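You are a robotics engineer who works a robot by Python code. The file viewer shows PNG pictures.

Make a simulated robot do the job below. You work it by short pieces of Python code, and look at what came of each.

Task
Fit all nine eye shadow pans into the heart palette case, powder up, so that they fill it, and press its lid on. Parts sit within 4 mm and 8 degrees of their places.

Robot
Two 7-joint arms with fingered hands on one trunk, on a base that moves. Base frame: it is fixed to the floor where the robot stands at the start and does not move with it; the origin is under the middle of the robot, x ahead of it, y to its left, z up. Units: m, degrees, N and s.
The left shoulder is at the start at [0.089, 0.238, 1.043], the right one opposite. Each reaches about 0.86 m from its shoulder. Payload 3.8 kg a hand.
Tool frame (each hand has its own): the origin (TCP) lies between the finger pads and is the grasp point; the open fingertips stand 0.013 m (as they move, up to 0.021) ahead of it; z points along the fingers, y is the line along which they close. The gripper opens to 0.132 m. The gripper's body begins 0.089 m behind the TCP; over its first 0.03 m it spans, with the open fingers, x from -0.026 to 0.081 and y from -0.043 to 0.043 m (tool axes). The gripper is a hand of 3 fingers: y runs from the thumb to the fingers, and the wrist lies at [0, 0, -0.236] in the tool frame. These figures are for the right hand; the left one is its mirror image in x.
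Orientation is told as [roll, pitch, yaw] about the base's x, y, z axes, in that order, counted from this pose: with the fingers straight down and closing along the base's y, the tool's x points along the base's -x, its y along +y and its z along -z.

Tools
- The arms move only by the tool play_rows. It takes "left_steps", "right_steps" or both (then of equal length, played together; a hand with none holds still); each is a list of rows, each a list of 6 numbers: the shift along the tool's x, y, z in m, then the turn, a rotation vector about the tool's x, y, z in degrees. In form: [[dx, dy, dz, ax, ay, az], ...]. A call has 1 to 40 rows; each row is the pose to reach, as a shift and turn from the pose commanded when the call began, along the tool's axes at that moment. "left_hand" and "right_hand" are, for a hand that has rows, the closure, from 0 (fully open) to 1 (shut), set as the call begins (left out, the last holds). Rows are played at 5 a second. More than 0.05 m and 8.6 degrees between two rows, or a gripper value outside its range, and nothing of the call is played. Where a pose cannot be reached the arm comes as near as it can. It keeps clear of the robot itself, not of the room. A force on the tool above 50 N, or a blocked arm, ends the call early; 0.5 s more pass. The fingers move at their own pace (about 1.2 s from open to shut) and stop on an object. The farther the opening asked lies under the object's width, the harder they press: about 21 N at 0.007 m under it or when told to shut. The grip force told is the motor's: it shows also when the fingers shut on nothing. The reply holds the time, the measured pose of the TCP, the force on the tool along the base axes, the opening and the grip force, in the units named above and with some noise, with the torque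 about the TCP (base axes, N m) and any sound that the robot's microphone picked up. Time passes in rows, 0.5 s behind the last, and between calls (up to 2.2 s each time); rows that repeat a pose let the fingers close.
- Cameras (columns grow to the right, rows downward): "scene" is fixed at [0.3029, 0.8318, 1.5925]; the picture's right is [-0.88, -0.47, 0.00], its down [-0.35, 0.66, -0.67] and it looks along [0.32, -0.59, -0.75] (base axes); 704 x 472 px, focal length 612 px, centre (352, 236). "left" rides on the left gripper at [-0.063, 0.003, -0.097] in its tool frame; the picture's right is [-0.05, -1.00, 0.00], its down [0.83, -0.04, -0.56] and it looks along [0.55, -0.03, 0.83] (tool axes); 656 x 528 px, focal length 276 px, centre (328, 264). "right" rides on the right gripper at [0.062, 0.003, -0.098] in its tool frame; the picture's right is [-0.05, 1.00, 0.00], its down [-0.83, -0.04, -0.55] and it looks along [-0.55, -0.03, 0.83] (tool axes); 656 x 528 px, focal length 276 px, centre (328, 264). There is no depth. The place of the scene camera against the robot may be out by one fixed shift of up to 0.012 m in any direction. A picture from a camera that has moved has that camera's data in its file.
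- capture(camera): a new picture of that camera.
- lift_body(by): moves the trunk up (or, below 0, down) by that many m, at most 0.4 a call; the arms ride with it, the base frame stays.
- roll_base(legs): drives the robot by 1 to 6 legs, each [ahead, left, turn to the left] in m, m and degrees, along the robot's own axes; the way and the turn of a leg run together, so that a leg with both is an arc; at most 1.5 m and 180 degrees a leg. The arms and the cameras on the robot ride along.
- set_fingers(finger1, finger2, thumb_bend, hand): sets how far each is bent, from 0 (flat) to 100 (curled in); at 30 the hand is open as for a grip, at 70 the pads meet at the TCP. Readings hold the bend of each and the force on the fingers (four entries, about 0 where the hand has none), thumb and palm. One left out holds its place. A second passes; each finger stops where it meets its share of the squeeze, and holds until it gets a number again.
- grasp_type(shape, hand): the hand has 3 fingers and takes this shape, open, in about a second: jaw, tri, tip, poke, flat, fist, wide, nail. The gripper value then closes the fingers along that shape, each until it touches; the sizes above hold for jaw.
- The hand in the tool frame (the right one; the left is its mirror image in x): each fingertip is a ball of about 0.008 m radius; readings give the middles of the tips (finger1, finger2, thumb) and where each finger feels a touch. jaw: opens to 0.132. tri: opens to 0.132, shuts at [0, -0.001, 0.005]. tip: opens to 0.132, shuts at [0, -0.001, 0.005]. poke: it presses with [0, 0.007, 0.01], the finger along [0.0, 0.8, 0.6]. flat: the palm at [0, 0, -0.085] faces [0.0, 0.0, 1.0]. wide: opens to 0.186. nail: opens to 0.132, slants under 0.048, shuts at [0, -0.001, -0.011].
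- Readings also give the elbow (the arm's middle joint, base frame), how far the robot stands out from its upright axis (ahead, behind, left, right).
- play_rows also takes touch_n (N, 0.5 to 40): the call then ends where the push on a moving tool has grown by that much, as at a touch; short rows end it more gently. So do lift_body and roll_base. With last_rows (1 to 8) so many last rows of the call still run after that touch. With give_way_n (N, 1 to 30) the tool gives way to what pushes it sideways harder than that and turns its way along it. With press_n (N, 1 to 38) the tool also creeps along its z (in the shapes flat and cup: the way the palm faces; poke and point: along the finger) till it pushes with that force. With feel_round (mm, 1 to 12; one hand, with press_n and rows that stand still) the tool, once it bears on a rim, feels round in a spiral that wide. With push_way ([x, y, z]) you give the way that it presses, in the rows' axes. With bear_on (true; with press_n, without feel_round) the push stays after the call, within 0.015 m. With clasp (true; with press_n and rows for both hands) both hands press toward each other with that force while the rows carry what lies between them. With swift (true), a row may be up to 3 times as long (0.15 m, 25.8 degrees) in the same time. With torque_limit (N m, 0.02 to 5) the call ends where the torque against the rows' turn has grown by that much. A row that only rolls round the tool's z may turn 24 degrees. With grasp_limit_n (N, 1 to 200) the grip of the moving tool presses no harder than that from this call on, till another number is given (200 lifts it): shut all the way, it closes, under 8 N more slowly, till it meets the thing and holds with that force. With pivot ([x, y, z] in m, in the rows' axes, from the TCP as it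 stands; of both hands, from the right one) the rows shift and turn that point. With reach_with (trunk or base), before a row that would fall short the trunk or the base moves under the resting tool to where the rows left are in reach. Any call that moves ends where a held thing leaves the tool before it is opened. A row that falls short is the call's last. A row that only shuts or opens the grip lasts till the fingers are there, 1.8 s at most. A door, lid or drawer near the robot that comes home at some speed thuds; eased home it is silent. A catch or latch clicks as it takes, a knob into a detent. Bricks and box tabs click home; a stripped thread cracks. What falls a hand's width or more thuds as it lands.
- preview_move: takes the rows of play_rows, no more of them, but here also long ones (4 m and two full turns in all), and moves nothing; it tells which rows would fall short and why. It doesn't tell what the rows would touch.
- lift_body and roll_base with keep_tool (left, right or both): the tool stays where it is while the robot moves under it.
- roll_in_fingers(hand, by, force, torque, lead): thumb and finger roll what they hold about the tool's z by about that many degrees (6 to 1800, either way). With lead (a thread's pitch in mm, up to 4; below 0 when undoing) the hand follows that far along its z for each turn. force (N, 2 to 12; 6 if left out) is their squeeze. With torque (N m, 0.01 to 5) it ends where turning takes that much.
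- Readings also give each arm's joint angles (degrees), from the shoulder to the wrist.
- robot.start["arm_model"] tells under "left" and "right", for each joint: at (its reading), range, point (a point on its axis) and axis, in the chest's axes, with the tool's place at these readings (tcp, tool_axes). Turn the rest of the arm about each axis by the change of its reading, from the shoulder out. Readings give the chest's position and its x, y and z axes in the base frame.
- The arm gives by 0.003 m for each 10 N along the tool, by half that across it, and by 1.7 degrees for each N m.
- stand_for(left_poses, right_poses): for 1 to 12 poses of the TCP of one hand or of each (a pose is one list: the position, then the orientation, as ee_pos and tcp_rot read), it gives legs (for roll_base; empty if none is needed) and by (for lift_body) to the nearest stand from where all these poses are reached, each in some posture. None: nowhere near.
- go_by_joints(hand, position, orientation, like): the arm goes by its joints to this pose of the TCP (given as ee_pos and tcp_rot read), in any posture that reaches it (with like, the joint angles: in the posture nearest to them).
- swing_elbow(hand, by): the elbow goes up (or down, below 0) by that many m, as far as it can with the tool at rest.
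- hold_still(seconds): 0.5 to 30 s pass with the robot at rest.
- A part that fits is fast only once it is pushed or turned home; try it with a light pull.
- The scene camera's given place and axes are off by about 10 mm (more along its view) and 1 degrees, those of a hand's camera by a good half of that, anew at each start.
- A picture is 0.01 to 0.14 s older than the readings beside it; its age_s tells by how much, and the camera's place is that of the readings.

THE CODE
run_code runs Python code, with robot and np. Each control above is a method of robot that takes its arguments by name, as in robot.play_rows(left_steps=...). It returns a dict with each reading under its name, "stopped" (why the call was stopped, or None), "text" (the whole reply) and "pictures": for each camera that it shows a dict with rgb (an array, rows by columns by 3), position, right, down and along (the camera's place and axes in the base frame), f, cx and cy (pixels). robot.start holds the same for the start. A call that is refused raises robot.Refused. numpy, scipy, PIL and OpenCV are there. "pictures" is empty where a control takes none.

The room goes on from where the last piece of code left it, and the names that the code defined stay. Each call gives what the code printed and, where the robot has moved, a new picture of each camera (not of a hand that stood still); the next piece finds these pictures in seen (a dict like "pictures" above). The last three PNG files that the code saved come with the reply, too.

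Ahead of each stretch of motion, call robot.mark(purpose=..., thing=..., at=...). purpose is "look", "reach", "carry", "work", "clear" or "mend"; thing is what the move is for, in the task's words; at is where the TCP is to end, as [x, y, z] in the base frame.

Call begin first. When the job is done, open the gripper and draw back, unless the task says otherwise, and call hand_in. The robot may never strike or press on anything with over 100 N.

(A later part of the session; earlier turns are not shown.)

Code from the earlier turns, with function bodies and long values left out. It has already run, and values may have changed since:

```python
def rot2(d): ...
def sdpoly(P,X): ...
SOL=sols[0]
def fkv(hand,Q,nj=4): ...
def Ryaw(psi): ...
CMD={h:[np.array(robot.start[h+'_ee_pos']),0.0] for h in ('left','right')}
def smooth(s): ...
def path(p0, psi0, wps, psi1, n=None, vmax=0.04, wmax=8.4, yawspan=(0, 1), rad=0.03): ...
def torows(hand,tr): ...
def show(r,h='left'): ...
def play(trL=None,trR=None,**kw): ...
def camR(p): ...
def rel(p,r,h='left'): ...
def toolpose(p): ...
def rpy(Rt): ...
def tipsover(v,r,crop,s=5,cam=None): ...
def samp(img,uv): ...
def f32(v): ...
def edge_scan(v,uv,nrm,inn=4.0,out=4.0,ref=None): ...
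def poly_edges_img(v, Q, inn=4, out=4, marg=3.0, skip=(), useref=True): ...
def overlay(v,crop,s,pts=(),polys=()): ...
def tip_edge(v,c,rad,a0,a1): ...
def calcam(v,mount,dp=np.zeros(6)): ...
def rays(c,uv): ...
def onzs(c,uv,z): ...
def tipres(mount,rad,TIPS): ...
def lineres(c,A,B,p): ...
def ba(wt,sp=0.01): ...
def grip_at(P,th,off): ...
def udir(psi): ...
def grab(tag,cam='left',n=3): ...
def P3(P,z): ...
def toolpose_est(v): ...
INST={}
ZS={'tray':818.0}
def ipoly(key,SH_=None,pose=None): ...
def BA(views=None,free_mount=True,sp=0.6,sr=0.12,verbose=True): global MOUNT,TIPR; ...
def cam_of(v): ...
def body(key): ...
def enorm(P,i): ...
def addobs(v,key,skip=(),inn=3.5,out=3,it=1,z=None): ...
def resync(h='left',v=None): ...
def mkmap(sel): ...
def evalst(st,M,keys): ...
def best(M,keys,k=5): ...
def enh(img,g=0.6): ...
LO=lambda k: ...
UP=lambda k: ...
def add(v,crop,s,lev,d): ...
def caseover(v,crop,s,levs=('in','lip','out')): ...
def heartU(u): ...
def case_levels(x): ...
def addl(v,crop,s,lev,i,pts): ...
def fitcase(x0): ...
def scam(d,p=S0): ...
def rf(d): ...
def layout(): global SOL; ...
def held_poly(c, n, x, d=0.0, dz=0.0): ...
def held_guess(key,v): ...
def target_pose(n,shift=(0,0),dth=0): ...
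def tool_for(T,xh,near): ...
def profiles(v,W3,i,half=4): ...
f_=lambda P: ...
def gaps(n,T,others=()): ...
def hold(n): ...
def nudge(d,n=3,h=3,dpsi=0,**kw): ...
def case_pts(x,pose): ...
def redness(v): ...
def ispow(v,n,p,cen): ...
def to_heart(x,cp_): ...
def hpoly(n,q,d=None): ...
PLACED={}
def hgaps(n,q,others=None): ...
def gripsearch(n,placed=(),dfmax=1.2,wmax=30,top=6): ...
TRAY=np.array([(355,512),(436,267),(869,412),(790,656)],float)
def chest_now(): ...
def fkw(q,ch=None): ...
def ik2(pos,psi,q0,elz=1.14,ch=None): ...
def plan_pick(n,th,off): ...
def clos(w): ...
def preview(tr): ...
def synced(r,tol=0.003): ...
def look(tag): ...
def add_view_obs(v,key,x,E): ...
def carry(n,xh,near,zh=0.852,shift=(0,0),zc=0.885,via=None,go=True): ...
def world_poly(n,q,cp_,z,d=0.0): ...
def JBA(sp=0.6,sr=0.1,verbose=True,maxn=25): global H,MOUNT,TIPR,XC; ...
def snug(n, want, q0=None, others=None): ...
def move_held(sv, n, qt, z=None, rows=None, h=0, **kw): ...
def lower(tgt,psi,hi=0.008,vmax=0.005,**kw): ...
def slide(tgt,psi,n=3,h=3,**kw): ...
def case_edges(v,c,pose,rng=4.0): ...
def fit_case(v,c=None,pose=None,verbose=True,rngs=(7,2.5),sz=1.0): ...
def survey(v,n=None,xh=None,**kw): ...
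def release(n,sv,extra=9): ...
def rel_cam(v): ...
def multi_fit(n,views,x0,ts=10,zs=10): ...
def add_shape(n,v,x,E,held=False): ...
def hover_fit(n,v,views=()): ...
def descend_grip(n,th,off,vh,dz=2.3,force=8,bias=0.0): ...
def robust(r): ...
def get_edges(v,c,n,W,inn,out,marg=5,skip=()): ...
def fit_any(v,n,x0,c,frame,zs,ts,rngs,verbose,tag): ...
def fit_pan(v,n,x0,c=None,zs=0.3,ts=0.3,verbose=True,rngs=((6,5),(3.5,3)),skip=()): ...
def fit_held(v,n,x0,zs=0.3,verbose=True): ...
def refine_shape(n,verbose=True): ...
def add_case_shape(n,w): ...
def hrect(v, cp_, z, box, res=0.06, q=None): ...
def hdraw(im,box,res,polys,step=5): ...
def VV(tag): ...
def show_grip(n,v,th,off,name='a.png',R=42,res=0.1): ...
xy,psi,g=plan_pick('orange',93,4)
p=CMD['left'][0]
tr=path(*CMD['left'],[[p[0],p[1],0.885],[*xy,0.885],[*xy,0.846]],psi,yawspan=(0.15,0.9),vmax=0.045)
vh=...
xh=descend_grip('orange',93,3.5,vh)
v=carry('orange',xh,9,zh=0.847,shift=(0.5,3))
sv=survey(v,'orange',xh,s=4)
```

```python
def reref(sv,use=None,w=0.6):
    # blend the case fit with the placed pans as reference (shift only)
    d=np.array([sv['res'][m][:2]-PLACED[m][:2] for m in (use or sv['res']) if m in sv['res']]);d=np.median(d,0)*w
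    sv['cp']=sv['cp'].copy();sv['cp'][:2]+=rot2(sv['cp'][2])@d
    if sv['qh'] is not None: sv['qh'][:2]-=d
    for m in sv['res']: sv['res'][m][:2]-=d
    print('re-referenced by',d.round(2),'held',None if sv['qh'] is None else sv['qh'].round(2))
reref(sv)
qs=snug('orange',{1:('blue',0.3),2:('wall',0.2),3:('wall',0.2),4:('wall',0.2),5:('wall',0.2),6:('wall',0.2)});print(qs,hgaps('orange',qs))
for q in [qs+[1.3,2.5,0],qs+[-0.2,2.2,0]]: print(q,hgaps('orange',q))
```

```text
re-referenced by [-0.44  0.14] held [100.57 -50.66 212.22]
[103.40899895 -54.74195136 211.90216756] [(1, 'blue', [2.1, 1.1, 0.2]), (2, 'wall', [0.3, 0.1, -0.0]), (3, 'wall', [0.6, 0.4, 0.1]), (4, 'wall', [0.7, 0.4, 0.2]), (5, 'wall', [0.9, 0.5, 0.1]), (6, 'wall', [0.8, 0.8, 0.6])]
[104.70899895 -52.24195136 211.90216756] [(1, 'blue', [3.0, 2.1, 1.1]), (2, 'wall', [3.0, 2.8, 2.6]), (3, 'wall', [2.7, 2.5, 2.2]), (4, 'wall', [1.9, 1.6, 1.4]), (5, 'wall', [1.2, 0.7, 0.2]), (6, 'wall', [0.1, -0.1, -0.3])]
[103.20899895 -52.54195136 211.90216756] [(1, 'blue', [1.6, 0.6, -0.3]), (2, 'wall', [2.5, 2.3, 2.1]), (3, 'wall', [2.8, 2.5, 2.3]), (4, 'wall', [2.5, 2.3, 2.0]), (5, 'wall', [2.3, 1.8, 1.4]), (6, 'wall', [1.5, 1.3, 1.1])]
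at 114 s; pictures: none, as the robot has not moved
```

```python
PLACED['blue']=np.array([64.25,-46.55,40.6])
tA,pA=move_held(sv,'orange',np.array([104.5,-52.2,212.3]),z=0.8435)
tA2=tA.copy();tA2[2]-=0.004
tB,pB=move_held(sv,'orange',np.array([103.2,-52.4,212.3]),z=0.8355)
p=CMD['left'][0]
tr=[((p+tA)/2+[0,0,0.001],pA),(tA,pA),(tA2,pA),((tA2+tB)/2,pA),(tB,pB),(tB,pB)]
r=play(tr,touch_n=2.5)
if r['stopped'] is not None: resync()
v=look('l_orange');sv=survey(v,'orange',sv['xh'],s=4);reref(sv,['purple','pink','cream'])
print(hgaps('orange',sv['qh']))
```

```text
t 115.1 stopped None | pos [0.5937, 0.0849, 0.8357] rot [-0.1, -0.2, 7.3] F [-0.6, 0.4, -0.2] open 0.0286 grip 8.2
   tips [[-0.0121, 0.0222, 0.0047], [0.0115, 0.0213, 0.0054], [0.0008, -0.0237, 0.0046]] ff [3.3, 3.8, 0.0, 0.1, 6.9, 0.1] q [136.0, 48.3, -102.1, 107.1, -73.5, 68.2, 6.4] elbow [0.5613, 0.363, 1.1743]
   > left_touch: [[-0.0125, 0.0157, 0.0054], [0.0113, 0.0152, 0.0048], [0.0014, -0.018, 0.0035]]
   > left joints allow a turn about the tool's z of: [180.0, -200.0]
   > stops so far: 1
cam-cmd [0.  1.1 1.1] [-0.13 -0.05  0.01] ee-cmd [-1.1  0.6  0.9]
tool-cmd [-0.3  0.4  0.8]
l_orange case [482.67 124.9    5.83   0.02] cost 35.0 edges [0, 1, 2, 4, 5, 6, 7, 8, 10, 11, 12, 13, 14]
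  green z 826.7 moved [-1.  -0.3  0.6] [(0, 46), (2, 4), (3, 36)]
  cream z 826.7 moved [-0.8 -0.3  0.3] [(2, 61), (3, 14), (4, 24), (5, 25)]
  purple z 826.7 moved [-0.7  0.3  0.5] [(0, 72), (1, 12), (2, 21), (3, 16), (4, 22), (5, 68)]
  pink z 826.7 moved [-0.6  0.2 -0.4] [(0, 76), (2, 17), (3, 28), (4, 40)]
  blue z 826.7 moved [-1.9  0.4 -0.3] [(0, 52), (1, 9), (2, 6), (3, 47)]
held orange [  -4.49   -1.06 -149.44   -2.35    0.18   -0.25   -0.12] cost 5.7 [(0, 37), (1, 50), (2, 12), (3, 9), (4, 13), (5, 26), (6, 17)]
held at [102.75 -52.54 212.06] ztop 833.2 nominal [102.7 -54.4] 213.3
  gaps [(1, 'blue', [1.3, 0.5, -0.3]), (2, 'wall', [2.3, 2.2, 2.0]), (3, 'wall', [2.9, 2.6, 2.4]), (4, 'wall', [2.8, 2.6, 2.3]), (5, 'wall', [2.7, 2.3, 1.8]), (6, 'wall', [2.0, 1.8, 1.6])]
re-referenced by [-0.42  0.15] held [103.17 -52.69 212.06]
[(1, 'blue', [1.7, 0.9, 0.1]), (2, 'wall', [2.3, 2.1, 1.9]), (3, 'wall', [2.6, 2.4, 2.1]), (4, 'wall', [2.4, 2.2, 2.0]), (5, 'wall', [2.3, 1.8, 1.4]), (6, 'wall', [1.6, 1.4, 1.2])]
at 115 s; pictures: scene, left, a.png
```

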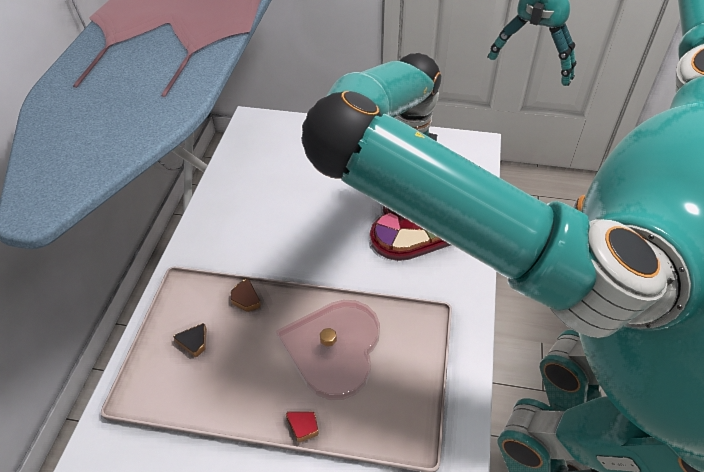

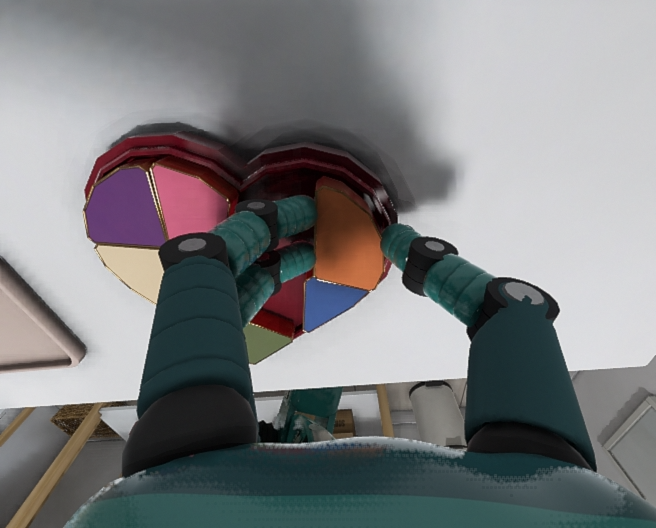

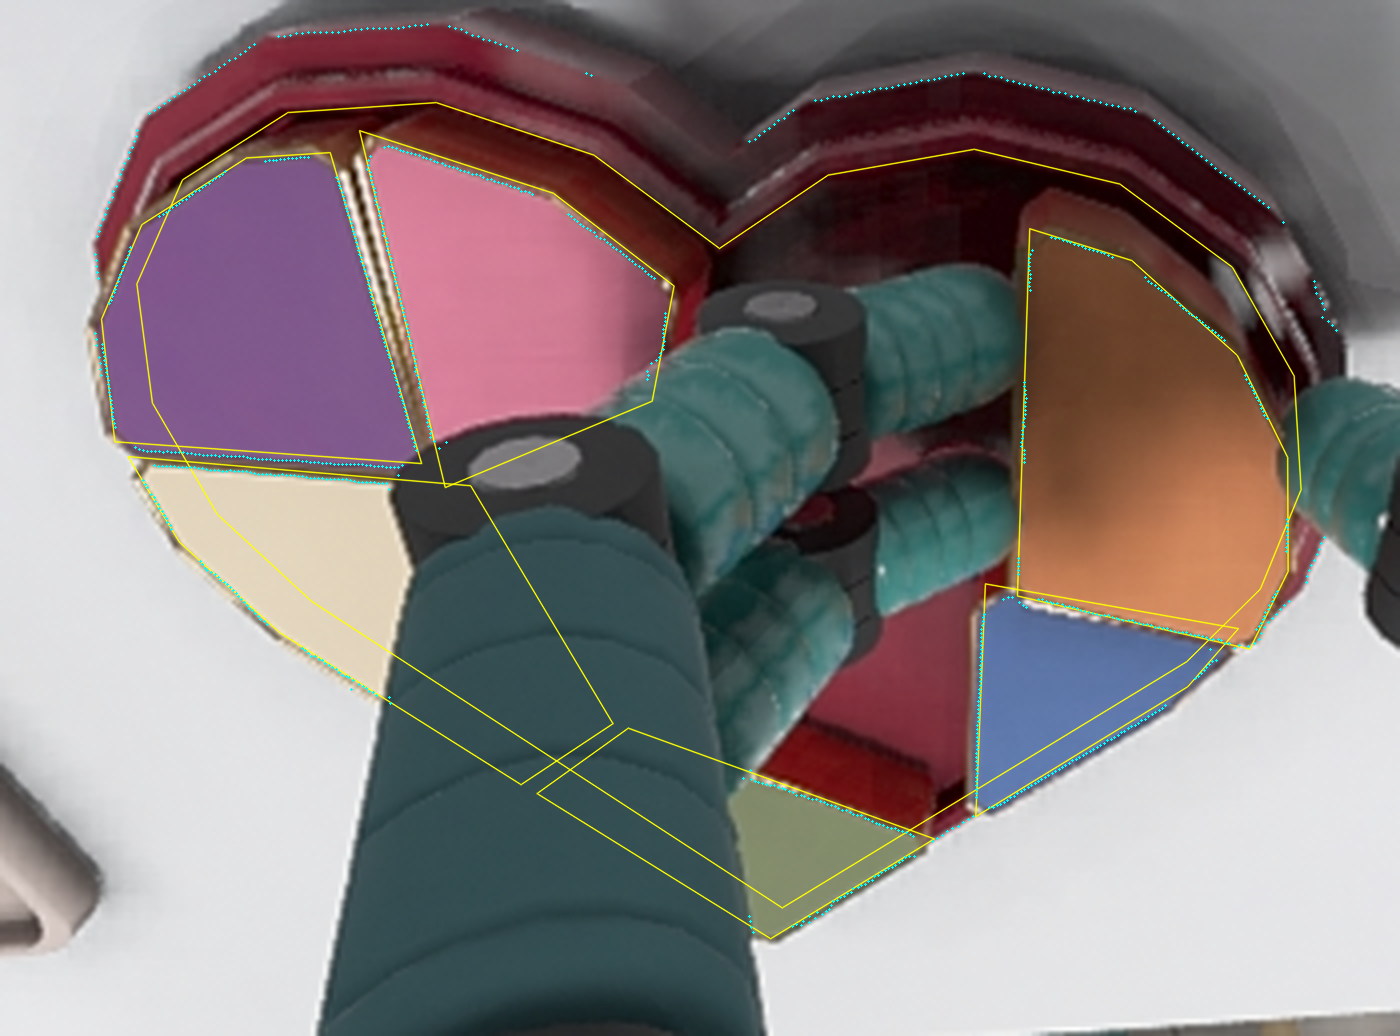

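```python
t1,p1=move_held(sv,'orange',sv['qh']+[0,0,0],z=0.8315)
t2,p2=move_held(sv,'orange',np.array([103.0,-55.0,212.3]),z=0.8315)
p=CMD['left'][0]
tr=[((p+t1)/2,p1),(t1,p1),((t1+t2)/2,p1),(t2,p2),(t2,p2),(t2,p2)]
r=play(tr,touch_n=2.5)
if r['stopped'] is not None: resync()
v=look('s_orange');sv=survey(v,'orange',sv['xh'],s=4);reref(sv,['purple','pink','cream'])
print(hgaps('orange',sv['qh']))
```

```text
t 116.5 stopped None | pos [0.5952, 0.0829, 0.8306] rot [-0.1, -0.1, 7.3] F [-1.4, 1.9, 0.4] open 0.0288 grip 7.8
   tips [[-0.0121, 0.0222, 0.0047], [0.0119, 0.0224, 0.0047], [0.0008, -0.0237, 0.0046]] ff [4.3, 4.6, 0.0, 0.1, 6.3, 0.1] q [135.5, 47.5, -102.2, 106.5, -73.8, 67.9, 6.6] elbow [0.5614, 0.3629, 1.1691]
   > left_mean force: [-0.98, 1.95, 0.19]
   > left_touch: [[-0.0123, 0.0156, 0.0053], [0.0107, 0.0154, 0.0054], [0.0022, -0.0169, 0.0042]]
   > right_mean force: [-0.29, -0.31, -0.09]
   > left joints allow a turn about the tool's z of: [180.0, -200.0]
   > stops so far: 1
cam-cmd [-0.4 -0.4 -0.1] [-0.1   0.12 -0.25] ee-cmd [ 0.4  0.9 -0.1]
tool-cmd [-0.   0.1  0.2]
s_orange case [482.59 125.13   5.75  -0.01] cost 13.2 edges [0, 1, 2, 4, 5, 6, 7, 8, 10, 11, 12, 13, 14]
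  green z 826.7 moved [-1.6  0.2  1. ] [(0, 42), (3, 38)]
  cream z 826.7 moved [-0.9 -0.1  0.1] [(2, 74), (3, 16), (4, 25), (5, 35)]
  purple z 826.7 moved [-0.8  0.4  0.5] [(0, 75), (1, 13), (2, 22), (3, 17), (4, 23), (5, 70)]
  pink z 826.7 moved [-0.6  0.4 -0.4] [(0, 79), (2, 20), (3, 30), (4, 43)]
  blue z 826.7 moved [-1.3  0.1 -0.8] [(0, 54), (1, 10), (2, 57), (3, 50)]
held orange [  -4.63   -0.58 -149.47   -2.34    0.15   -0.13   -0.1 ] cost 5.9 [(0, 37), (1, 50), (2, 12), (3, 10), (4, 14), (5, 26), (6, 17)]
held at [102.75 -54.76 212.1 ] ztop 828.5 nominal [102.7 -54.4] 213.3
  gaps [(1, 'blue', [1.6, 0.8, -0.0]), (2, 'wall', [0.1, -0.0, -0.2]), (3, 'wall', [0.7, 0.5, 0.2]), (4, 'wall', [1.0, 0.8, 0.6]), (5, 'wall', [1.4, 1.1, 0.7]), (6, 'wall', [1.5, 1.5, 1.3])]
re-referenced by [-0.46  0.24] held [103.21 -55.01 212.1 ]
[(1, 'blue', [2.1, 1.3, 0.5]), (2, 'wall', [-0.0, -0.2, -0.4]), (3, 'wall', [0.4, 0.1, -0.1]), (4, 'wall', [0.6, 0.3, 0.1]), (5, 'wall', [0.9, 0.6, 0.1]), (6, 'wall', [0.9, 1.0, 0.8])]
at 117 s; pictures: scene, left, a.png
```

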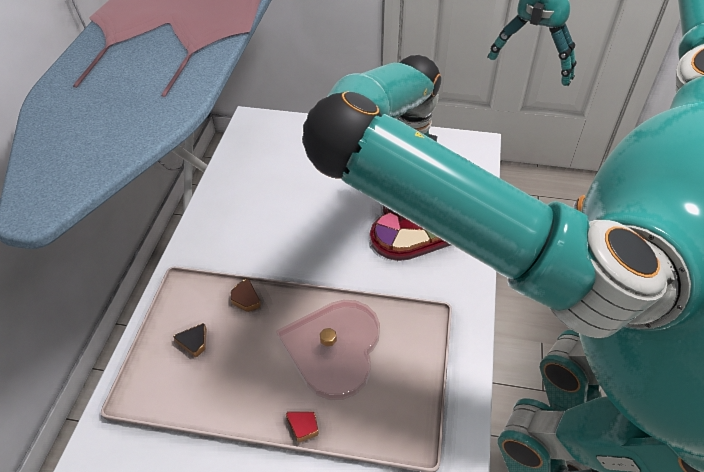

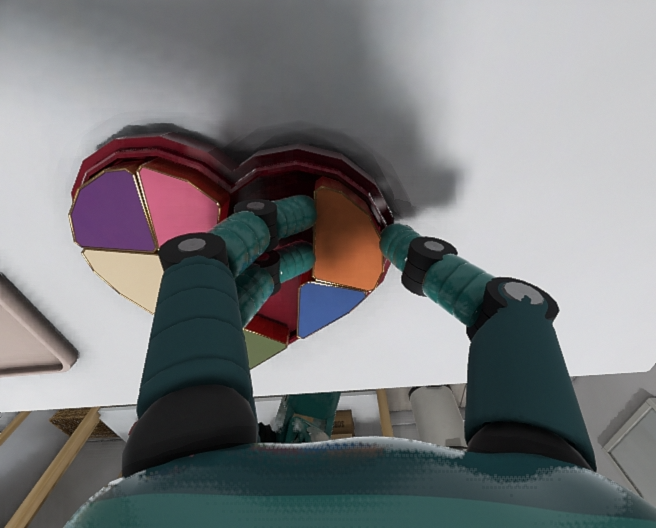

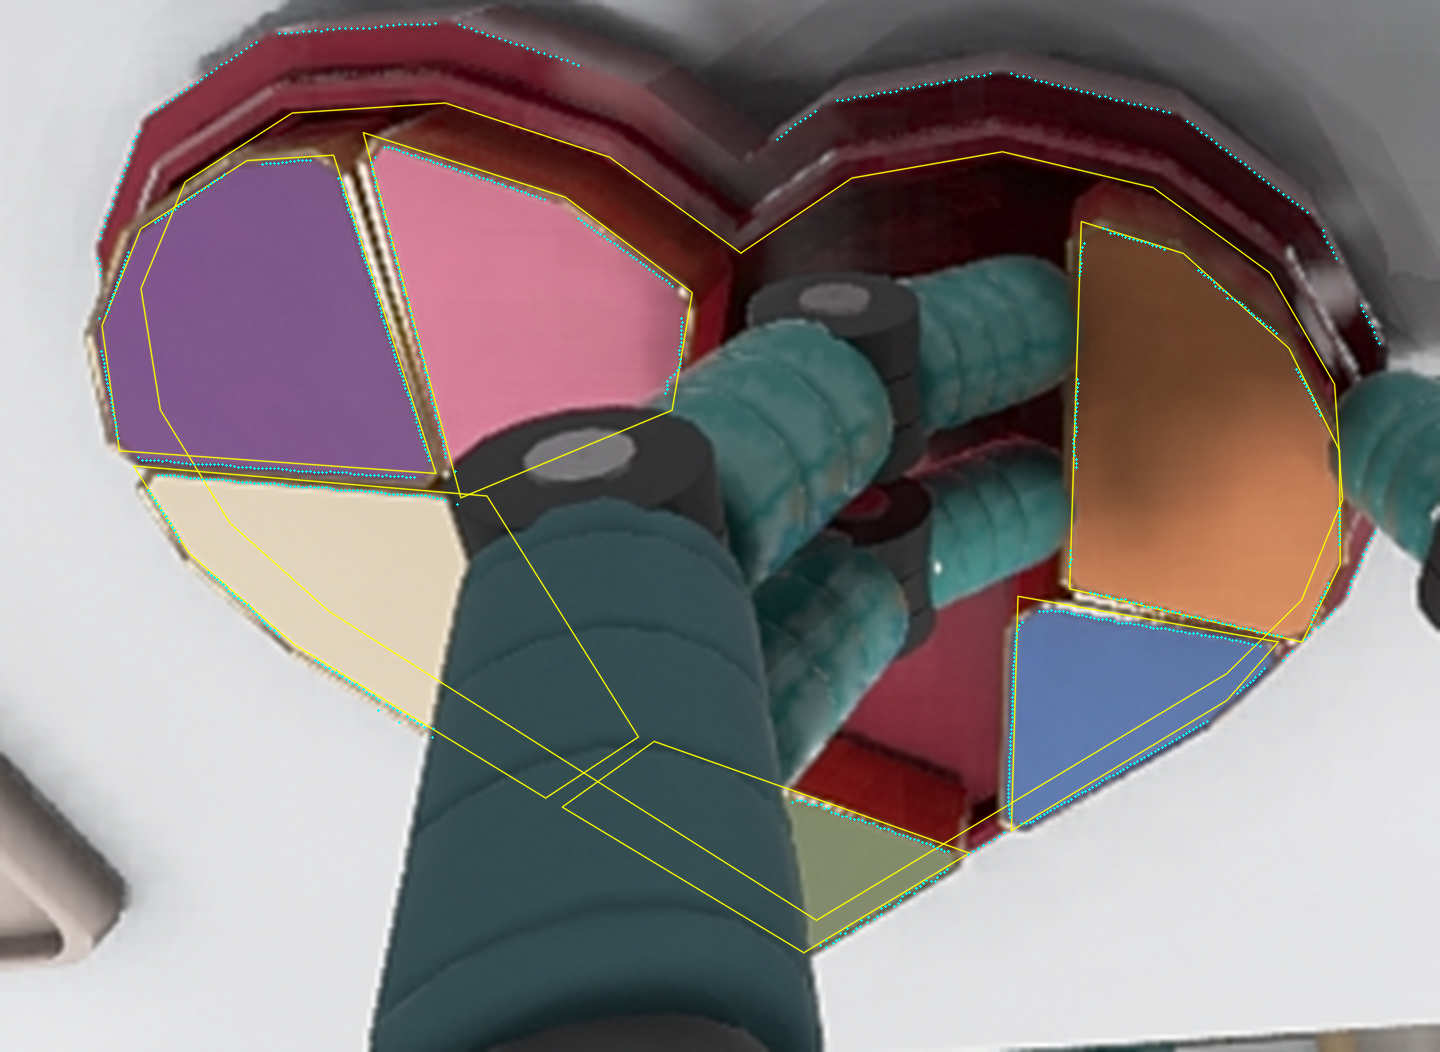

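```python
s2=release('orange',sv,extra=8);reref(s2,['purple','pink','cream'])
PLACED['orange']=s2['res']['orange'].copy();print(PLACED)
for n,ws in [('brown',['v_pink','g_pink','v_blue']),('black',['v_pink','v_orange','g_orange','v_blue'])]:
    for t in ws:
        w=VV(t);x,E=fit_pan(w,n,[*INST[n+'0']['pose'],ZS['tray'],0,0],zs=0.1,ts=0.05)
for n in ['brown','red','black']: gripsearch(n,list(PLACED),top=10)
```

```text
t 117.5 stopped None | pos [0.5962, 0.0812, 0.8312] rot [-0.2, -0.2, 7.3] F [-0.4, -1.0, -0.3] open 0.0361 grip 0.0
   tips [[-0.0119, 0.0262, 0.0056], [0.0121, 0.0258, 0.006], [0.0005, -0.028, 0.0038]] ff [0.0, 0.1, 0.0, 0.0, 0.0, 0.0] q [135.5, 47.5, -102.2, 106.4, -73.9, 67.8, 6.6] elbow [0.5613, 0.3616, 1.1727]
   > left_mean force: [-0.72, 1.23, 0.2]
   > right_mean force: [0.14, -0.01, 0.35]
   > left joints allow a turn about the tool's z of: [180.0, -200.0]
   > stops so far: 1
cam-cmd [-0.7 -1.8  0.3] [-0.15 -0.03 -0.18] ee-cmd [ 1.4 -0.8  0.5]
tool-cmd [ 0.2 -0.6  0.3]
r_orange case [482.2  125.24   5.83   0.01] cost 16.9 edges [0, 1, 2, 3, 4, 5, 6, 7, 8, 10, 11, 12, 13, 14]
  green z 826.8 moved [-1.2  0.5  0.2] [(0, 45), (3, 38)]
  cream z 826.7 moved [-0.9 -0.   0.1] [(2, 67), (3, 16), (4, 24), (5, 30)]
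  purple z 826.5 moved [-0.9  0.6  0.5] [(0, 75), (1, 13), (2, 22), (3, 16), (4, 23), (5, 70)]
  pink z 826.4 moved [-0.7  0.5 -0.4] [(0, 76), (2, 15), (3, 29), (4, 42)]
  blue z 826.9 moved [-1.2  0.1 -0.9] [(0, 54), (1, 10), (2, 55), (3, 48)]
  orange z 826.3 moved [-0.7  0.2 -0.4] [(0, 81), (1, 49), (2, 12), (3, 19), (4, 19), (5, 25), (6, 17)]
orange [102.48 -54.79 211.7 ] [(1, 'blue', [1.4, 0.5, -0.4]), (2, 'wall', [0.2, 0.0, -0.2]), (3, 'wall', [0.8, 0.6, 0.3]), (4, 'wall', [1.2, 0.9, 0.7]), (5, 'wall', [1.4, 1.3, 0.8]), (6, 'wall', [1.5, 1.7, 1.5])]
re-referenced by [-0.52  0.32] held None
{'green': array([ 28.20690174,   4.01554752, 195.8575289 ]), 'cream': array([69.44054328, 45.82914539, 68.88769148]), 'purple': array([109.56713952,  52.17019733,  61.66260646]), 'pink': array([113.69107781,  21.79895544, 249.53933155]), 'blue': array([ 64.25, -46.55,  40.6 ]), 'orange': array([102.99831992, -55.109218  , 211.70057377])}
pan brown [729.95 399.64  -0.62 818.85  -0.    -0.01   0.25] cost 8.4 [(0, 43), (1, 11), (2, 7), (3, 5), (4, 29), (5, 21)]
pan brown [726.37 402.32  -0.62 818.84  -0.    -0.02   0.1 ] cost 11.4 [(0, 46), (1, 13), (2, 9), (3, 5), (4, 34), (5, 24)]
pan brown [728.34 402.82  -0.37 818.83   0.    -0.    -0.42] cost 10.3 [(0, 33), (3, 10), (4, 48), (5, 22)]
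pan black [753.18 504.37   0.64 818.84   0.    -0.     0.4 ] cost 14.9 [(0, 26), (1, 17), (2, 41), (3, 62)]
pan black [752.33 506.45  -0.98 818.84   0.     0.     0.18] cost 2.7 [(0, 16), (1, 26), (2, 54), (3, 39)]
pan black [751.62 505.39   0.   818.84   0.     0.     0.05] cost 9.4 [(0, 18), (1, 26), (2, 58), (3, 41)]
pan black [752.36 504.97  -0.02 818.84  -0.    -0.    -0.  ] cost 2.2 [(1, 89), (2, 89)]
   brown 180 -5.0 worst 14 w 51.8 df -0.8 [ 5.  2. 14.] {'red': -3.2, 'orange': 2.4, 'black': -12.6, 'blue': -12.9} psi_place 96
   brown 23 7.0 worst 15 w 53.3 df -1.2 [ 9. -5. -1.] {'orange': 1.0, 'black': 2.8, 'blue': -15.4} psi_place -61
   brown 14 8.0 worst 16 w 52.5 df 1.2 [ -0. -14. -16.] {'orange': 2.4, 'black': -2.3, 'blue': -12.7} psi_place -70
   brown 20 2.0 worst 22 w 51.1 df 0.9 [  6.  -8. -22.] {'orange': 3.1, 'pink': 1.0, 'black': -4.6, 'blue': -10.4} psi_place -64
   brown 159 -5.0 worst 23 w 53.1 df -0.7 [ 33. -19.  -8.] {'red': -15.5, 'orange': 1.9, 'black': -13.8, 'blue': -1.2} psi_place 75
   brown 166 -5.0 worst 28 w 53.4 df 0.0 [ 40. -12.  20.] {'red': -11.9, 'orange': 2.8, 'black': -10.0, 'blue': -5.0} psi_place 82
   brown 273 -1.0 worst 15 w 41.3 df 0.4 [-1. -1.  0.] {'red': -2.5, 'orange': -15.4, 'pink': -12.7} psi_place -171
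   brown 99 3.0 worst 19 w 36.3 df 0.5 [ 28. -27.  -5.] {'red': -14.9, 'orange': -15.1, 'pink': -15.2} psi_place 15
   brown 92 3.0 worst 24 w 36.5 df -0.0 [ 21. -34.   2.] {'red': -13.1, 'orange': -15.2, 'pink': -12.5} psi_place 8
   brown 272 -6.0 worst 21 w 39.7 df 0.8 [ -2.  -2. -21.] {'red': 1.7, 'orange': -15.3, 'pink': -15.6} psi_place -172
   red 221 -2.0 worst 11 w 33.9 df 1.1 [ -3.  -3. -11.] {'cream': 2.4, 'green': 1.7, 'purple': 2.0, 'pink': -15.0, 'black': -14.9, 'brown': 1.4} psi_place 137
   red 107 -6.0 worst 15 w 38.8 df 0.0 [-0. -0.  0.] {'cream': -15.2, 'green': 1.6, 'pink': 1.4, 'black': -3.7, 'brown': -10.1, 'blue': 2.7} psi_place 23
   red 221 -7.0 worst 14 w 32.7 df 1.1 [ -3.  -6. -11.] {'pink': -15.1, 'black': -15.1, 'brown': -2.2} psi_place 137
   red 306 0.0 worst 19 w 36.5 df 0.9 [ -2.  -2. -19.] {'cream': -15.1, 'pink': 1.3, 'black': -0.5, 'brown': -14.8} psi_place -138
   red 310 5.0 worst 25 w 39.0 df -1.1 [ 19.   2. -23.] {'cream': -15.1, 'green': 3.6, 'pink': 3.8, 'black': -3.2, 'brown': -14.9, 'blue': 2.9} psi_place -134
   red 228 -7.0 worst 25 w 33.2 df -1.1 [  4. -20. -18.] {'purple': 3.6, 'pink': -15.1, 'black': -15.2, 'brown': -4.7, 'blue': 2.8} psi_place 144
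   red 26 6.0 worst 26 w 33.2 df 1.0 [21. -4. 18.] {'cream': 1.5, 'purple': 1.0, 'pink': -15.0, 'black': -15.3, 'brown': -5.4} psi_place -58
   red 109 0.0 worst 19 w 36.7 df -0.8 [ 2.  2. 19.] {'cream': -15.2, 'purple': 1.9, 'pink': -3.2, 'black': 2.5, 'brown': -15.6} psi_place 25
   red 306 -5.0 worst 19 w 34.6 df 0.9 [ -2.  -3. -19.] {'cream': -15.2, 'pink': -2.7, 'black': 3.6, 'brown': -15.6} psi_place -138
   red 69 2.0 worst 27 w 33.7 df -0.5 [ 39. -38. -25.] {'cream': -15.2, 'purple': 1.8, 'pink': -15.0, 'black': -14.5, 'brown': 1.1} psi_place -15
   black 23 5.0 worst 16 w 47.3 df 0.8 [ 20. -23.   0.] {'green': 0.2, 'red': -15.5, 'brown': -13.8, 'blue': 1.6} psi_place -61
   black 158 3.0 worst 25 w 39.9 df -1.1 [ 3.  3. 25.] {'green': -15.0, 'red': 3.7, 'brown': -14.0, 'blue': 1.8} psi_place 74
   black 158 8.0 worst 25 w 37.3 df -1.1 [ 3.  3. 25.] {'cream': 2.7, 'green': -15.0, 'red': -0.9, 'brown': -13.6} psi_place 74
   black 45 -7.0 worst 16 w 47.2 df 0.3 [-1. -1. -2.] {'cream': -2.9, 'green': 0.8, 'red': -15.6, 'blue': 1.0} psi_place -39
   black 16 8.0 worst 21 w 47.8 df -1.2 [ 13. -30.  -5.] {'green': -0.6, 'red': -15.5, 'orange': 3.9, 'brown': -14.3, 'blue': -0.6} psi_place -68
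   black 158 -2.0 worst 25 w 42.4 df -1.1 [ 3.  3. 25.] {'green': -14.8, 'orange': 1.6, 'brown': -14.5, 'blue': -1.9} psi_place 74
   black 270 5.0 worst 15 w 45.5 df 0.1 [-0. -0. -1.] {'cream': -10.9, 'green': -4.6, 'red': -3.8, 'blue': -15.0} psi_place -174
   black 158 -7.0 worst 17 w 44.0 df -1.1 [ 3.  3. -2.] {'green': -14.9, 'orange': -3.5, 'brown': -12.0, 'blue': -3.0} psi_place 74
   black 1 7.0 worst 26 w 44.4 df 0.6 [ 17. -15. -26.] {'green': -10.2, 'red': -8.3, 'orange': -2.4, 'brown': -13.1, 'blue': -2.7} psi_place -83
at 118 s; pictures: scene, left, a.png
```

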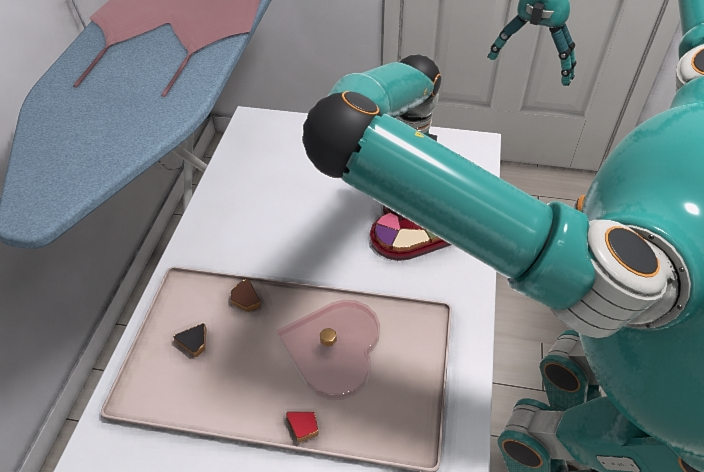

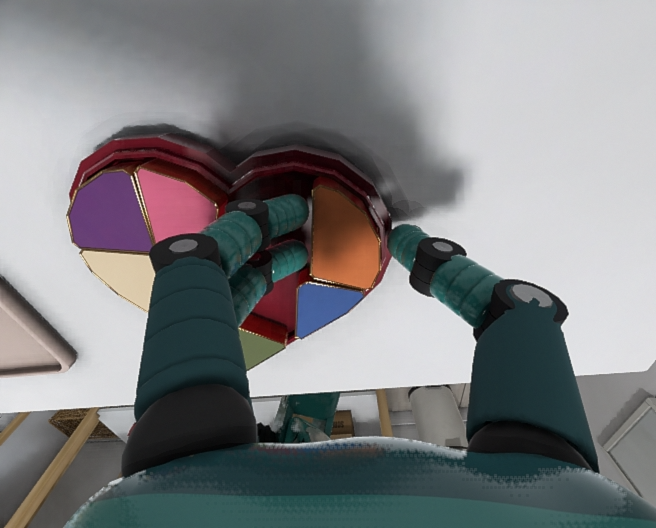

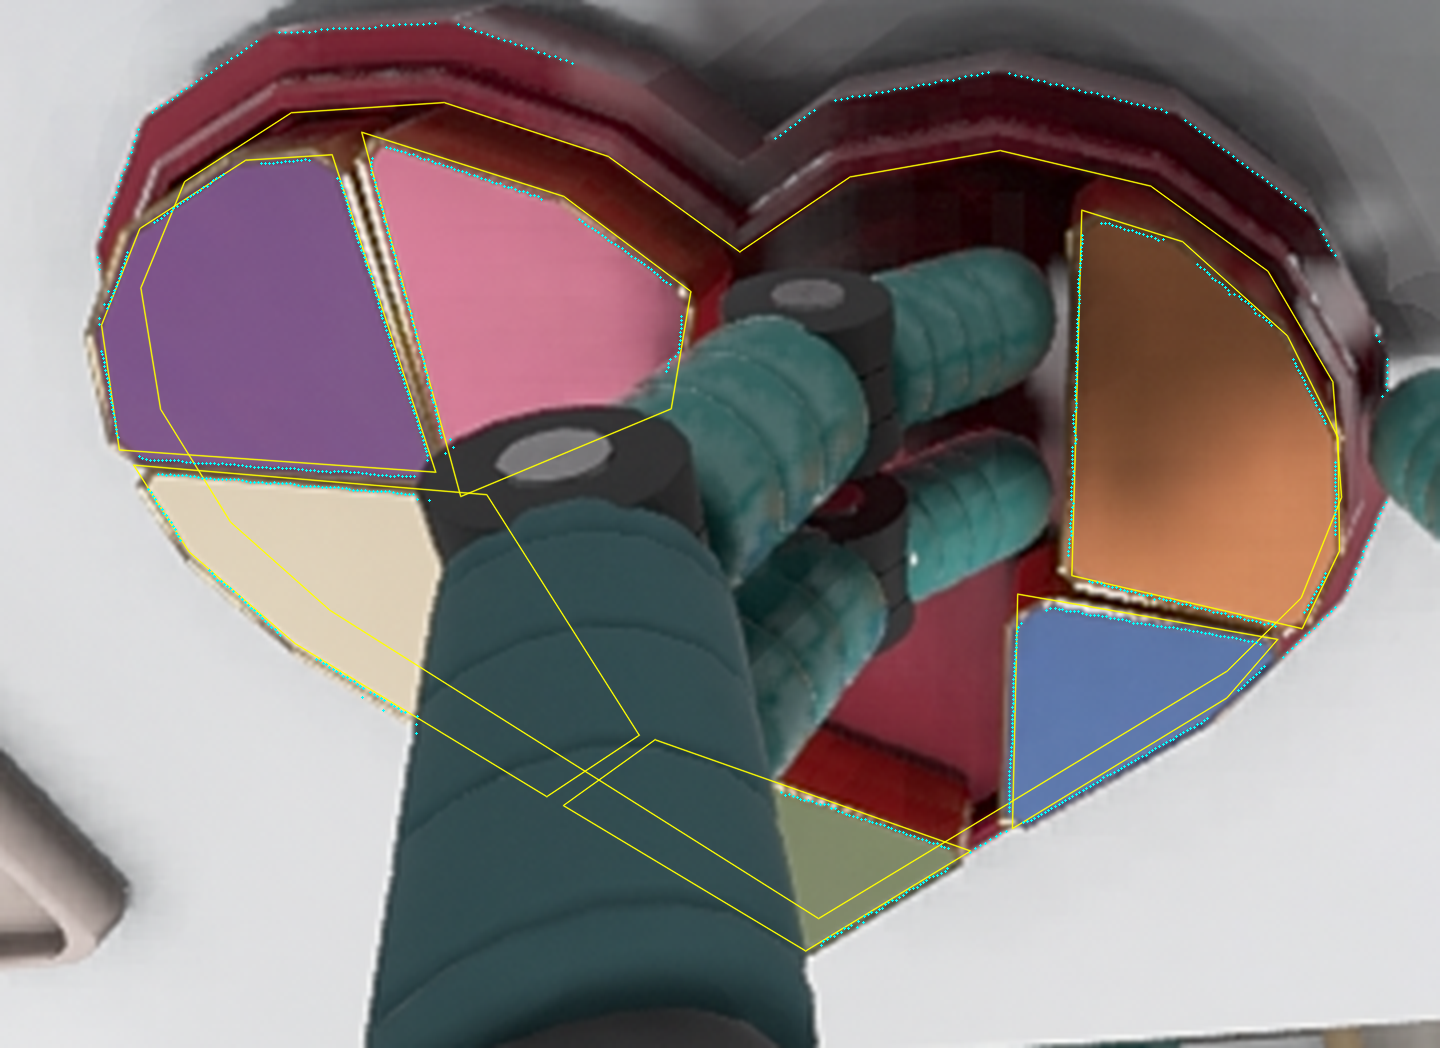

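```python
def gshow(n,ths,offs_):
    P=hpoly(n,np.array([*SOL[n][1],SOL[n][0]]))
    for th in ths:
        for off in offs_:
            g=grip_at(P,th,off)
            if g is None: continue
            clr={m:round(float(sdpoly(hpoly(m,PLACED[m]),g['balls']).min())-8,1) for m in PLACED if m!=n};clr={m:x for m,x in clr.items() if x<5}
            print(n,th,off,'w %.1f df %.1f'%(g['w'],g['df']),np.round(g['ang']),clr,g['balls'].round(0).tolist())
gshow('brown',[158,161,164,167],[-5,-3,-1])
plan_pick('brown',163,-3)
```

```text
brown 158 -5 w 52.9 df -0.8 [ 32. -20. -12.] {'blue': -0.4, 'orange': 0.5} [[83.0, -3.0], [73.0, -25.0], [142.0, -40.0]]
brown 158 -3 w 52.8 df -2.8 [ 32. -20.   2.] {'blue': 1.7, 'orange': 1.3} [[85.0, -2.0], [73.0, -23.0], [143.0, -38.0]]
brown 158 -1 w 52.2 df -4.8 [ 32. -20.  17.] {'blue': 3.8, 'orange': 2.0} [[87.0, -0.0], [73.0, -21.0], [143.0, -36.0]]
brown 161 -5 w 53.4 df -0.6 [ 35. -17.  -0.] {'blue': -2.0, 'orange': 1.3} [[82.0, -4.0], [73.0, -27.0], [143.0, -38.0]]
brown 161 -3 w 52.7 df -2.6 [ 35. -17.  14.] {'blue': 0.1, 'orange': 2.0} [[84.0, -3.0], [73.0, -25.0], [143.0, -36.0]]
brown 161 -1 w 51.5 df -4.6 [ 35. -17.  30.] {'blue': 2.1, 'orange': 2.6} [[85.0, -1.0], [73.0, -23.0], [143.0, -34.0]]
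brown 164 -5 w 53.5 df -0.2 [ 38. -14.  12.] {'blue': -3.7, 'orange': 2.0} [[80.0, -5.0], [73.0, -28.0], [143.0, -36.0]]
brown 164 -3 w 52.3 df -2.3 [ 38. -14.  27.] {'blue': -1.6, 'orange': 2.6} [[82.0, -4.0], [73.0, -26.0], [143.0, -34.0]]
brown 164 -1 w 50.6 df -4.4 [ 38. -14.  30.] {'blue': 0.5, 'orange': 3.3} [[84.0, -2.0], [73.0, -24.0], [143.0, -32.0]]
brown 167 -5 w 53.3 df 0.2 [ 41. -11.  24.] {'blue': -5.3, 'orange': 2.6} [[78.0, -7.0], [73.0, -30.0], [143.0, -34.0]]
brown 167 -3 w 51.6 df -1.9 [ 41. -11.  27.] {'blue': -3.3, 'orange': 3.2} [[80.0, -5.0], [73.0, -28.0], [143.0, -32.0]]
brown 167 -1 w 49.9 df -4.1 [ 41. -11.  27.] {'blue': -1.2, 'orange': 4.3} [[83.0, -3.0], [73.0, -26.0], [142.0, -30.0]]
brown psi 34.8 mid [730.2 393.8] w 52.5 df -2.4 [ 37. -15.  23.] clear when open {'tray': -20.7}
at 118 s; pictures: none, as the robot has not moved
```

```python
def gs2(n,dfmax=6,wmax=36,opn=4,low=True,top=14,skip=()):
    P=hpoly(n,np.array([*SOL[n][1],SOL[n][0]]));pose=INST[n+'0']['pose'];da=pose[2]-SOL[n][0];out=[]
    for th in range(0,360,2):
        for off in np.arange(-12,12.1,1):
            g=grip_at(P,th,off)
            if g is None or abs(g['df'])>dfmax or g['worst']>wmax: continue
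            op=g['balls']+np.array([1,1,-1])[:,None]*opn*udir(th-90)
            W=(op-SOL[n][1])@rot2(da).T+pose[:2];g['tray']=float((-sdpoly(TRAY,W)).min())-8
            g['clr']={m:round(float(min(sdpoly(hpoly(m,PLACED[m]),g['balls']).min(),sdpoly(hpoly(m,PLACED[m]),op).min()))-8,1) for m in PLACED if m!=n}
            g['clr']={m:x for m,x in g['clr'].items() if x<4}
            if g['tray']<-1: continue
            if low and min(list(g['clr'].values())+[9])<0: continue
            g['cost']=g['worst']+0.6*abs(off)+2*abs(g['df']);g['pp']=(th+da-90+180)%360-180;out.append(g)
    out.sort(key=lambda g:g['cost']);sel=[]
    for g in out:
        if all(abs((g['th']-h['th']+180)%360-180)>6 or abs(g['off']-h['off'])>3 for h in sel): sel.append(g)
        if len(sel)>=top: break
    for g in sel: print(' ',n,g['th'],g['off'],'worst %.0f w %.1f df %.1f'%(g['worst'],g['w'],g['df']),np.round(g['ang']),g['clr'],'tray %.1f pick %.0f place %.0f'%(g['tray'],g['pp'],(g['th']+5.8-90+180)%360-180),g['balls'].round(0).tolist())
    return sel
print('low');_=gs2('brown',dfmax=9,wmax=45)
print('high');_=gs2('brown',low=False,dfmax=3)
show_grip('brown',VV('v_blue'),273,-1,R=50,res=0.12)
```

```text
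low
high
  brown 268 1.0 worst 15 w 41.6 df 2.5 [-6. -6. -1.] {'pink': -15.1, 'orange': -19.0} tray 0.4 pick 140 place -176 [[93.0, -46.0], [117.0, -45.0], [107.0, 12.0]]
  brown 98 3.0 worst 20 w 36.3 df 0.4 [ 27. -28.  -4.] {'pink': -17.0, 'orange': -18.1} tray 2.8 pick -30 place 14 [[118.0, 9.0], [94.0, 5.0], [113.0, -45.0]]
  brown 38 0.0 worst 24 w 53.3 df -0.0 [ 10. -33.   9.] {'pink': -9.5, 'blue': -16.3, 'orange': -0.8} tray 2.3 pick -90 place -46 [[137.0, -12.0], [123.0, 7.0], [75.0, -45.0]]
  brown 90 3.0 worst 25 w 36.7 df -0.2 [ 19. -36.   4.] {'pink': -12.7, 'orange': -18.3} tray 6.0 pick -38 place 6 [[122.0, 7.0], [98.0, 8.0], [110.0, -45.0]]
  brown 106 3.0 worst 24 w 37.1 df 0.9 [ 35. -20. -12.] {'pink': -17.6, 'orange': -17.8} tray -0.5 pick -22 place 22 [[114.0, 10.0], [91.0, 3.0], [117.0, -45.0]]
  brown 66 0.0 worst 28 w 42.2 df -0.1 [ 38. -13.  28.] {'pink': -17.2, 'orange': -18.5} tray 18.0 pick -62 place -18 [[130.0, 2.0], [108.0, 12.0], [95.0, -46.0]]
  brown 82 2.0 worst 31 w 38.2 df -0.1 [ 11. -44.  12.] {'pink': -9.3, 'orange': -18.4} tray 10.1 pick -46 place -2 [[125.0, 6.0], [101.0, 10.0], [105.0, -46.0]]
  brown 30 -1.0 worst 32 w 52.7 df 0.2 [ 16. -34. -32.] {'pink': -5.8, 'blue': -16.1, 'orange': 2.9} tray -0.8 pick -98 place -54 [[138.0, -15.0], [126.0, 6.0], [73.0, -39.0]]
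  brown 120 -4.0 worst 26 w 37.5 df 2.5 [ -6.  -6. -26.] {'pink': -4.8, 'orange': -17.5} tray -0.5 pick -8 place 36 [[99.0, 9.0], [80.0, -5.0], [116.0, -45.0]]
  brown 276 4.0 worst 30 w 38.7 df -0.9 [ 2.  2. 30.] {'pink': -6.8, 'orange': -19.0} tray -0.4 pick 148 place -168 [[93.0, -46.0], [117.0, -45.0], [100.0, 9.0]]
  brown 74 1.0 worst 34 w 40.4 df -0.2 [ 22. -30.  20.] {'pink': -13.7, 'orange': -18.5} tray 14.4 pick -54 place -10 [[128.0, 5.0], [105.0, 12.0], [101.0, -46.0]]
  brown 280 8.0 worst 26 w 35.4 df -2.6 [ 6.  6. 26.] {'pink': 0.2, 'blue': 2.4, 'orange': -18.0} tray 1.2 pick 152 place -164 [[91.0, -46.0], [115.0, -45.0], [94.0, 5.0]]
  brown 120 -8.0 worst 26 w 35.1 df 2.5 [ -6.  -9. -26.] {'pink': -0.9, 'orange': -17.7} tray 3.0 pick -8 place 36 [[96.0, 6.0], [77.0, -8.0], [112.0, -45.0]]
  brown 58 0.0 worst 36 w 43.8 df -0.3 [ 30. -13.  36.] {'pink': -18.1, 'blue': 0.1, 'orange': -15.1} tray 13.1 pick -70 place -26 [[132.0, -2.0], [112.0, 11.0], [90.0, -47.0]]
brown psi 144.8 mid [732.8 402. ] w 41.3 df 0.4 [-1. -1.  0.] clear when open {'tray': -4.9}
at 118 s; pictures: a.png
```

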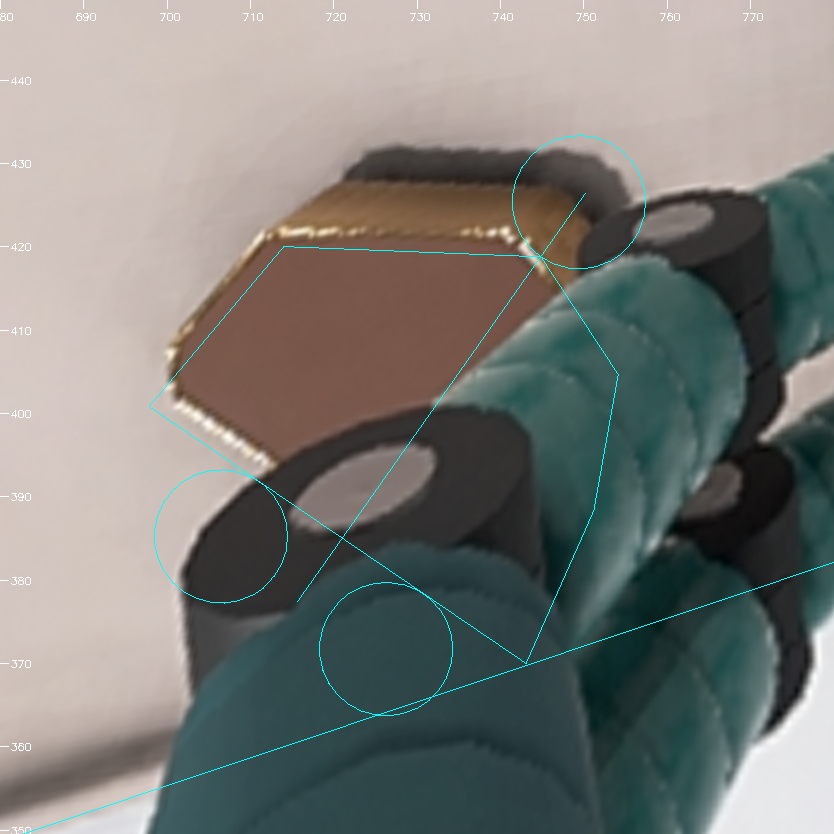

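```python
INST['brown0']['pose']=np.array([728.5,401.3,-0.55])
xy,psi,g=plan_pick('brown',95,3)
p=CMD['left'][0]
tr=path(*CMD['left'],[[p[0],p[1],0.885],[*xy,0.885],[*xy,0.846]],psi,yawspan=(0.15,0.9),vmax=0.04)
print(len(tr))
if preview(tr):
    robot.mark(purpose='reach',thing='brown eye shadow pan',at=[*map(float,xy),0.821])
    r=play(tr+[tr[-1]],left_hand=clos(g['w']+9));synced(r)
    vh=look('v_brown');hover_fit('brown',vh);print(INST['brown0']['pose'])
    show_grip('brown',vh,95,3)
```

```text
brown psi -33.0 mid [731.6 400.5] w 36.3 df 0.2 [ 24. -31.  -1.] clear when open {'tray': 4.1}
16
16 rows: every row is in reach
t 121.0 stopped None | pos [0.7323, 0.4012, 0.846] rot [-0.3, -0.2, -33.0] F [-0.1, -0.5, 0.2] open 0.045 grip 0.0
   tips [[-0.0116, 0.0306, 0.0071], [0.0121, 0.0302, 0.005], [0.0011, -0.0324, 0.004]] ff [0.0, 0.0, 0.0, 0.1, 0.1, 0.0] q [124.5, 84.5, -101.8, 90.4, -73.9, 76.7, -86.6] elbow [0.48, 0.5531, 1.1414]
   > left joints allow a turn about the tool's z of: [80.0, -260.0]
   > stops so far: 1
cam-cmd [0.7 0.8 0.8] [-0.09 -0.19 -0.03] ee-cmd [0.4 0.1 0. ]
brown shape moved [1.1 0.7 1.2 1.5 0.9 1. ] cost 17.3 <79> 53.6 <83> 18.0 <154> 16.7 <146> 14.3 <126> 28.5 <130> 24.2 bias [-0.]
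pan brown [728.44 401.31  -0.81 818.84   0.     0.    -0.01] cost 19.8 [(0, 81), (1, 27), (2, 24), (3, 16), (4, 37), (5, 30)]
brown shape moved [0.1 0.3 0.6 0.4 0.4 0.1] cost 19.2 <79> 53.5 <83> 17.1 <155> 17.3 <142> 14.9 <128> 28.3 <130> 24.1 bias [0.]
pan brown [728.35 401.17  -1.   818.84   0.     0.     0.01] cost 19.1 [(0, 81), (1, 25), (2, 25), (3, 17), (4, 36), (5, 30)]
[728.35279883 401.17030662  -1.00360516]
brown psi -33.5 mid [731.3 400.3] w 35.1 df 0.0 [ 23. -29.  -0.] clear when open {'tray': 4.6}
at 121 s; pictures: scene, left, b.png, a.png
```

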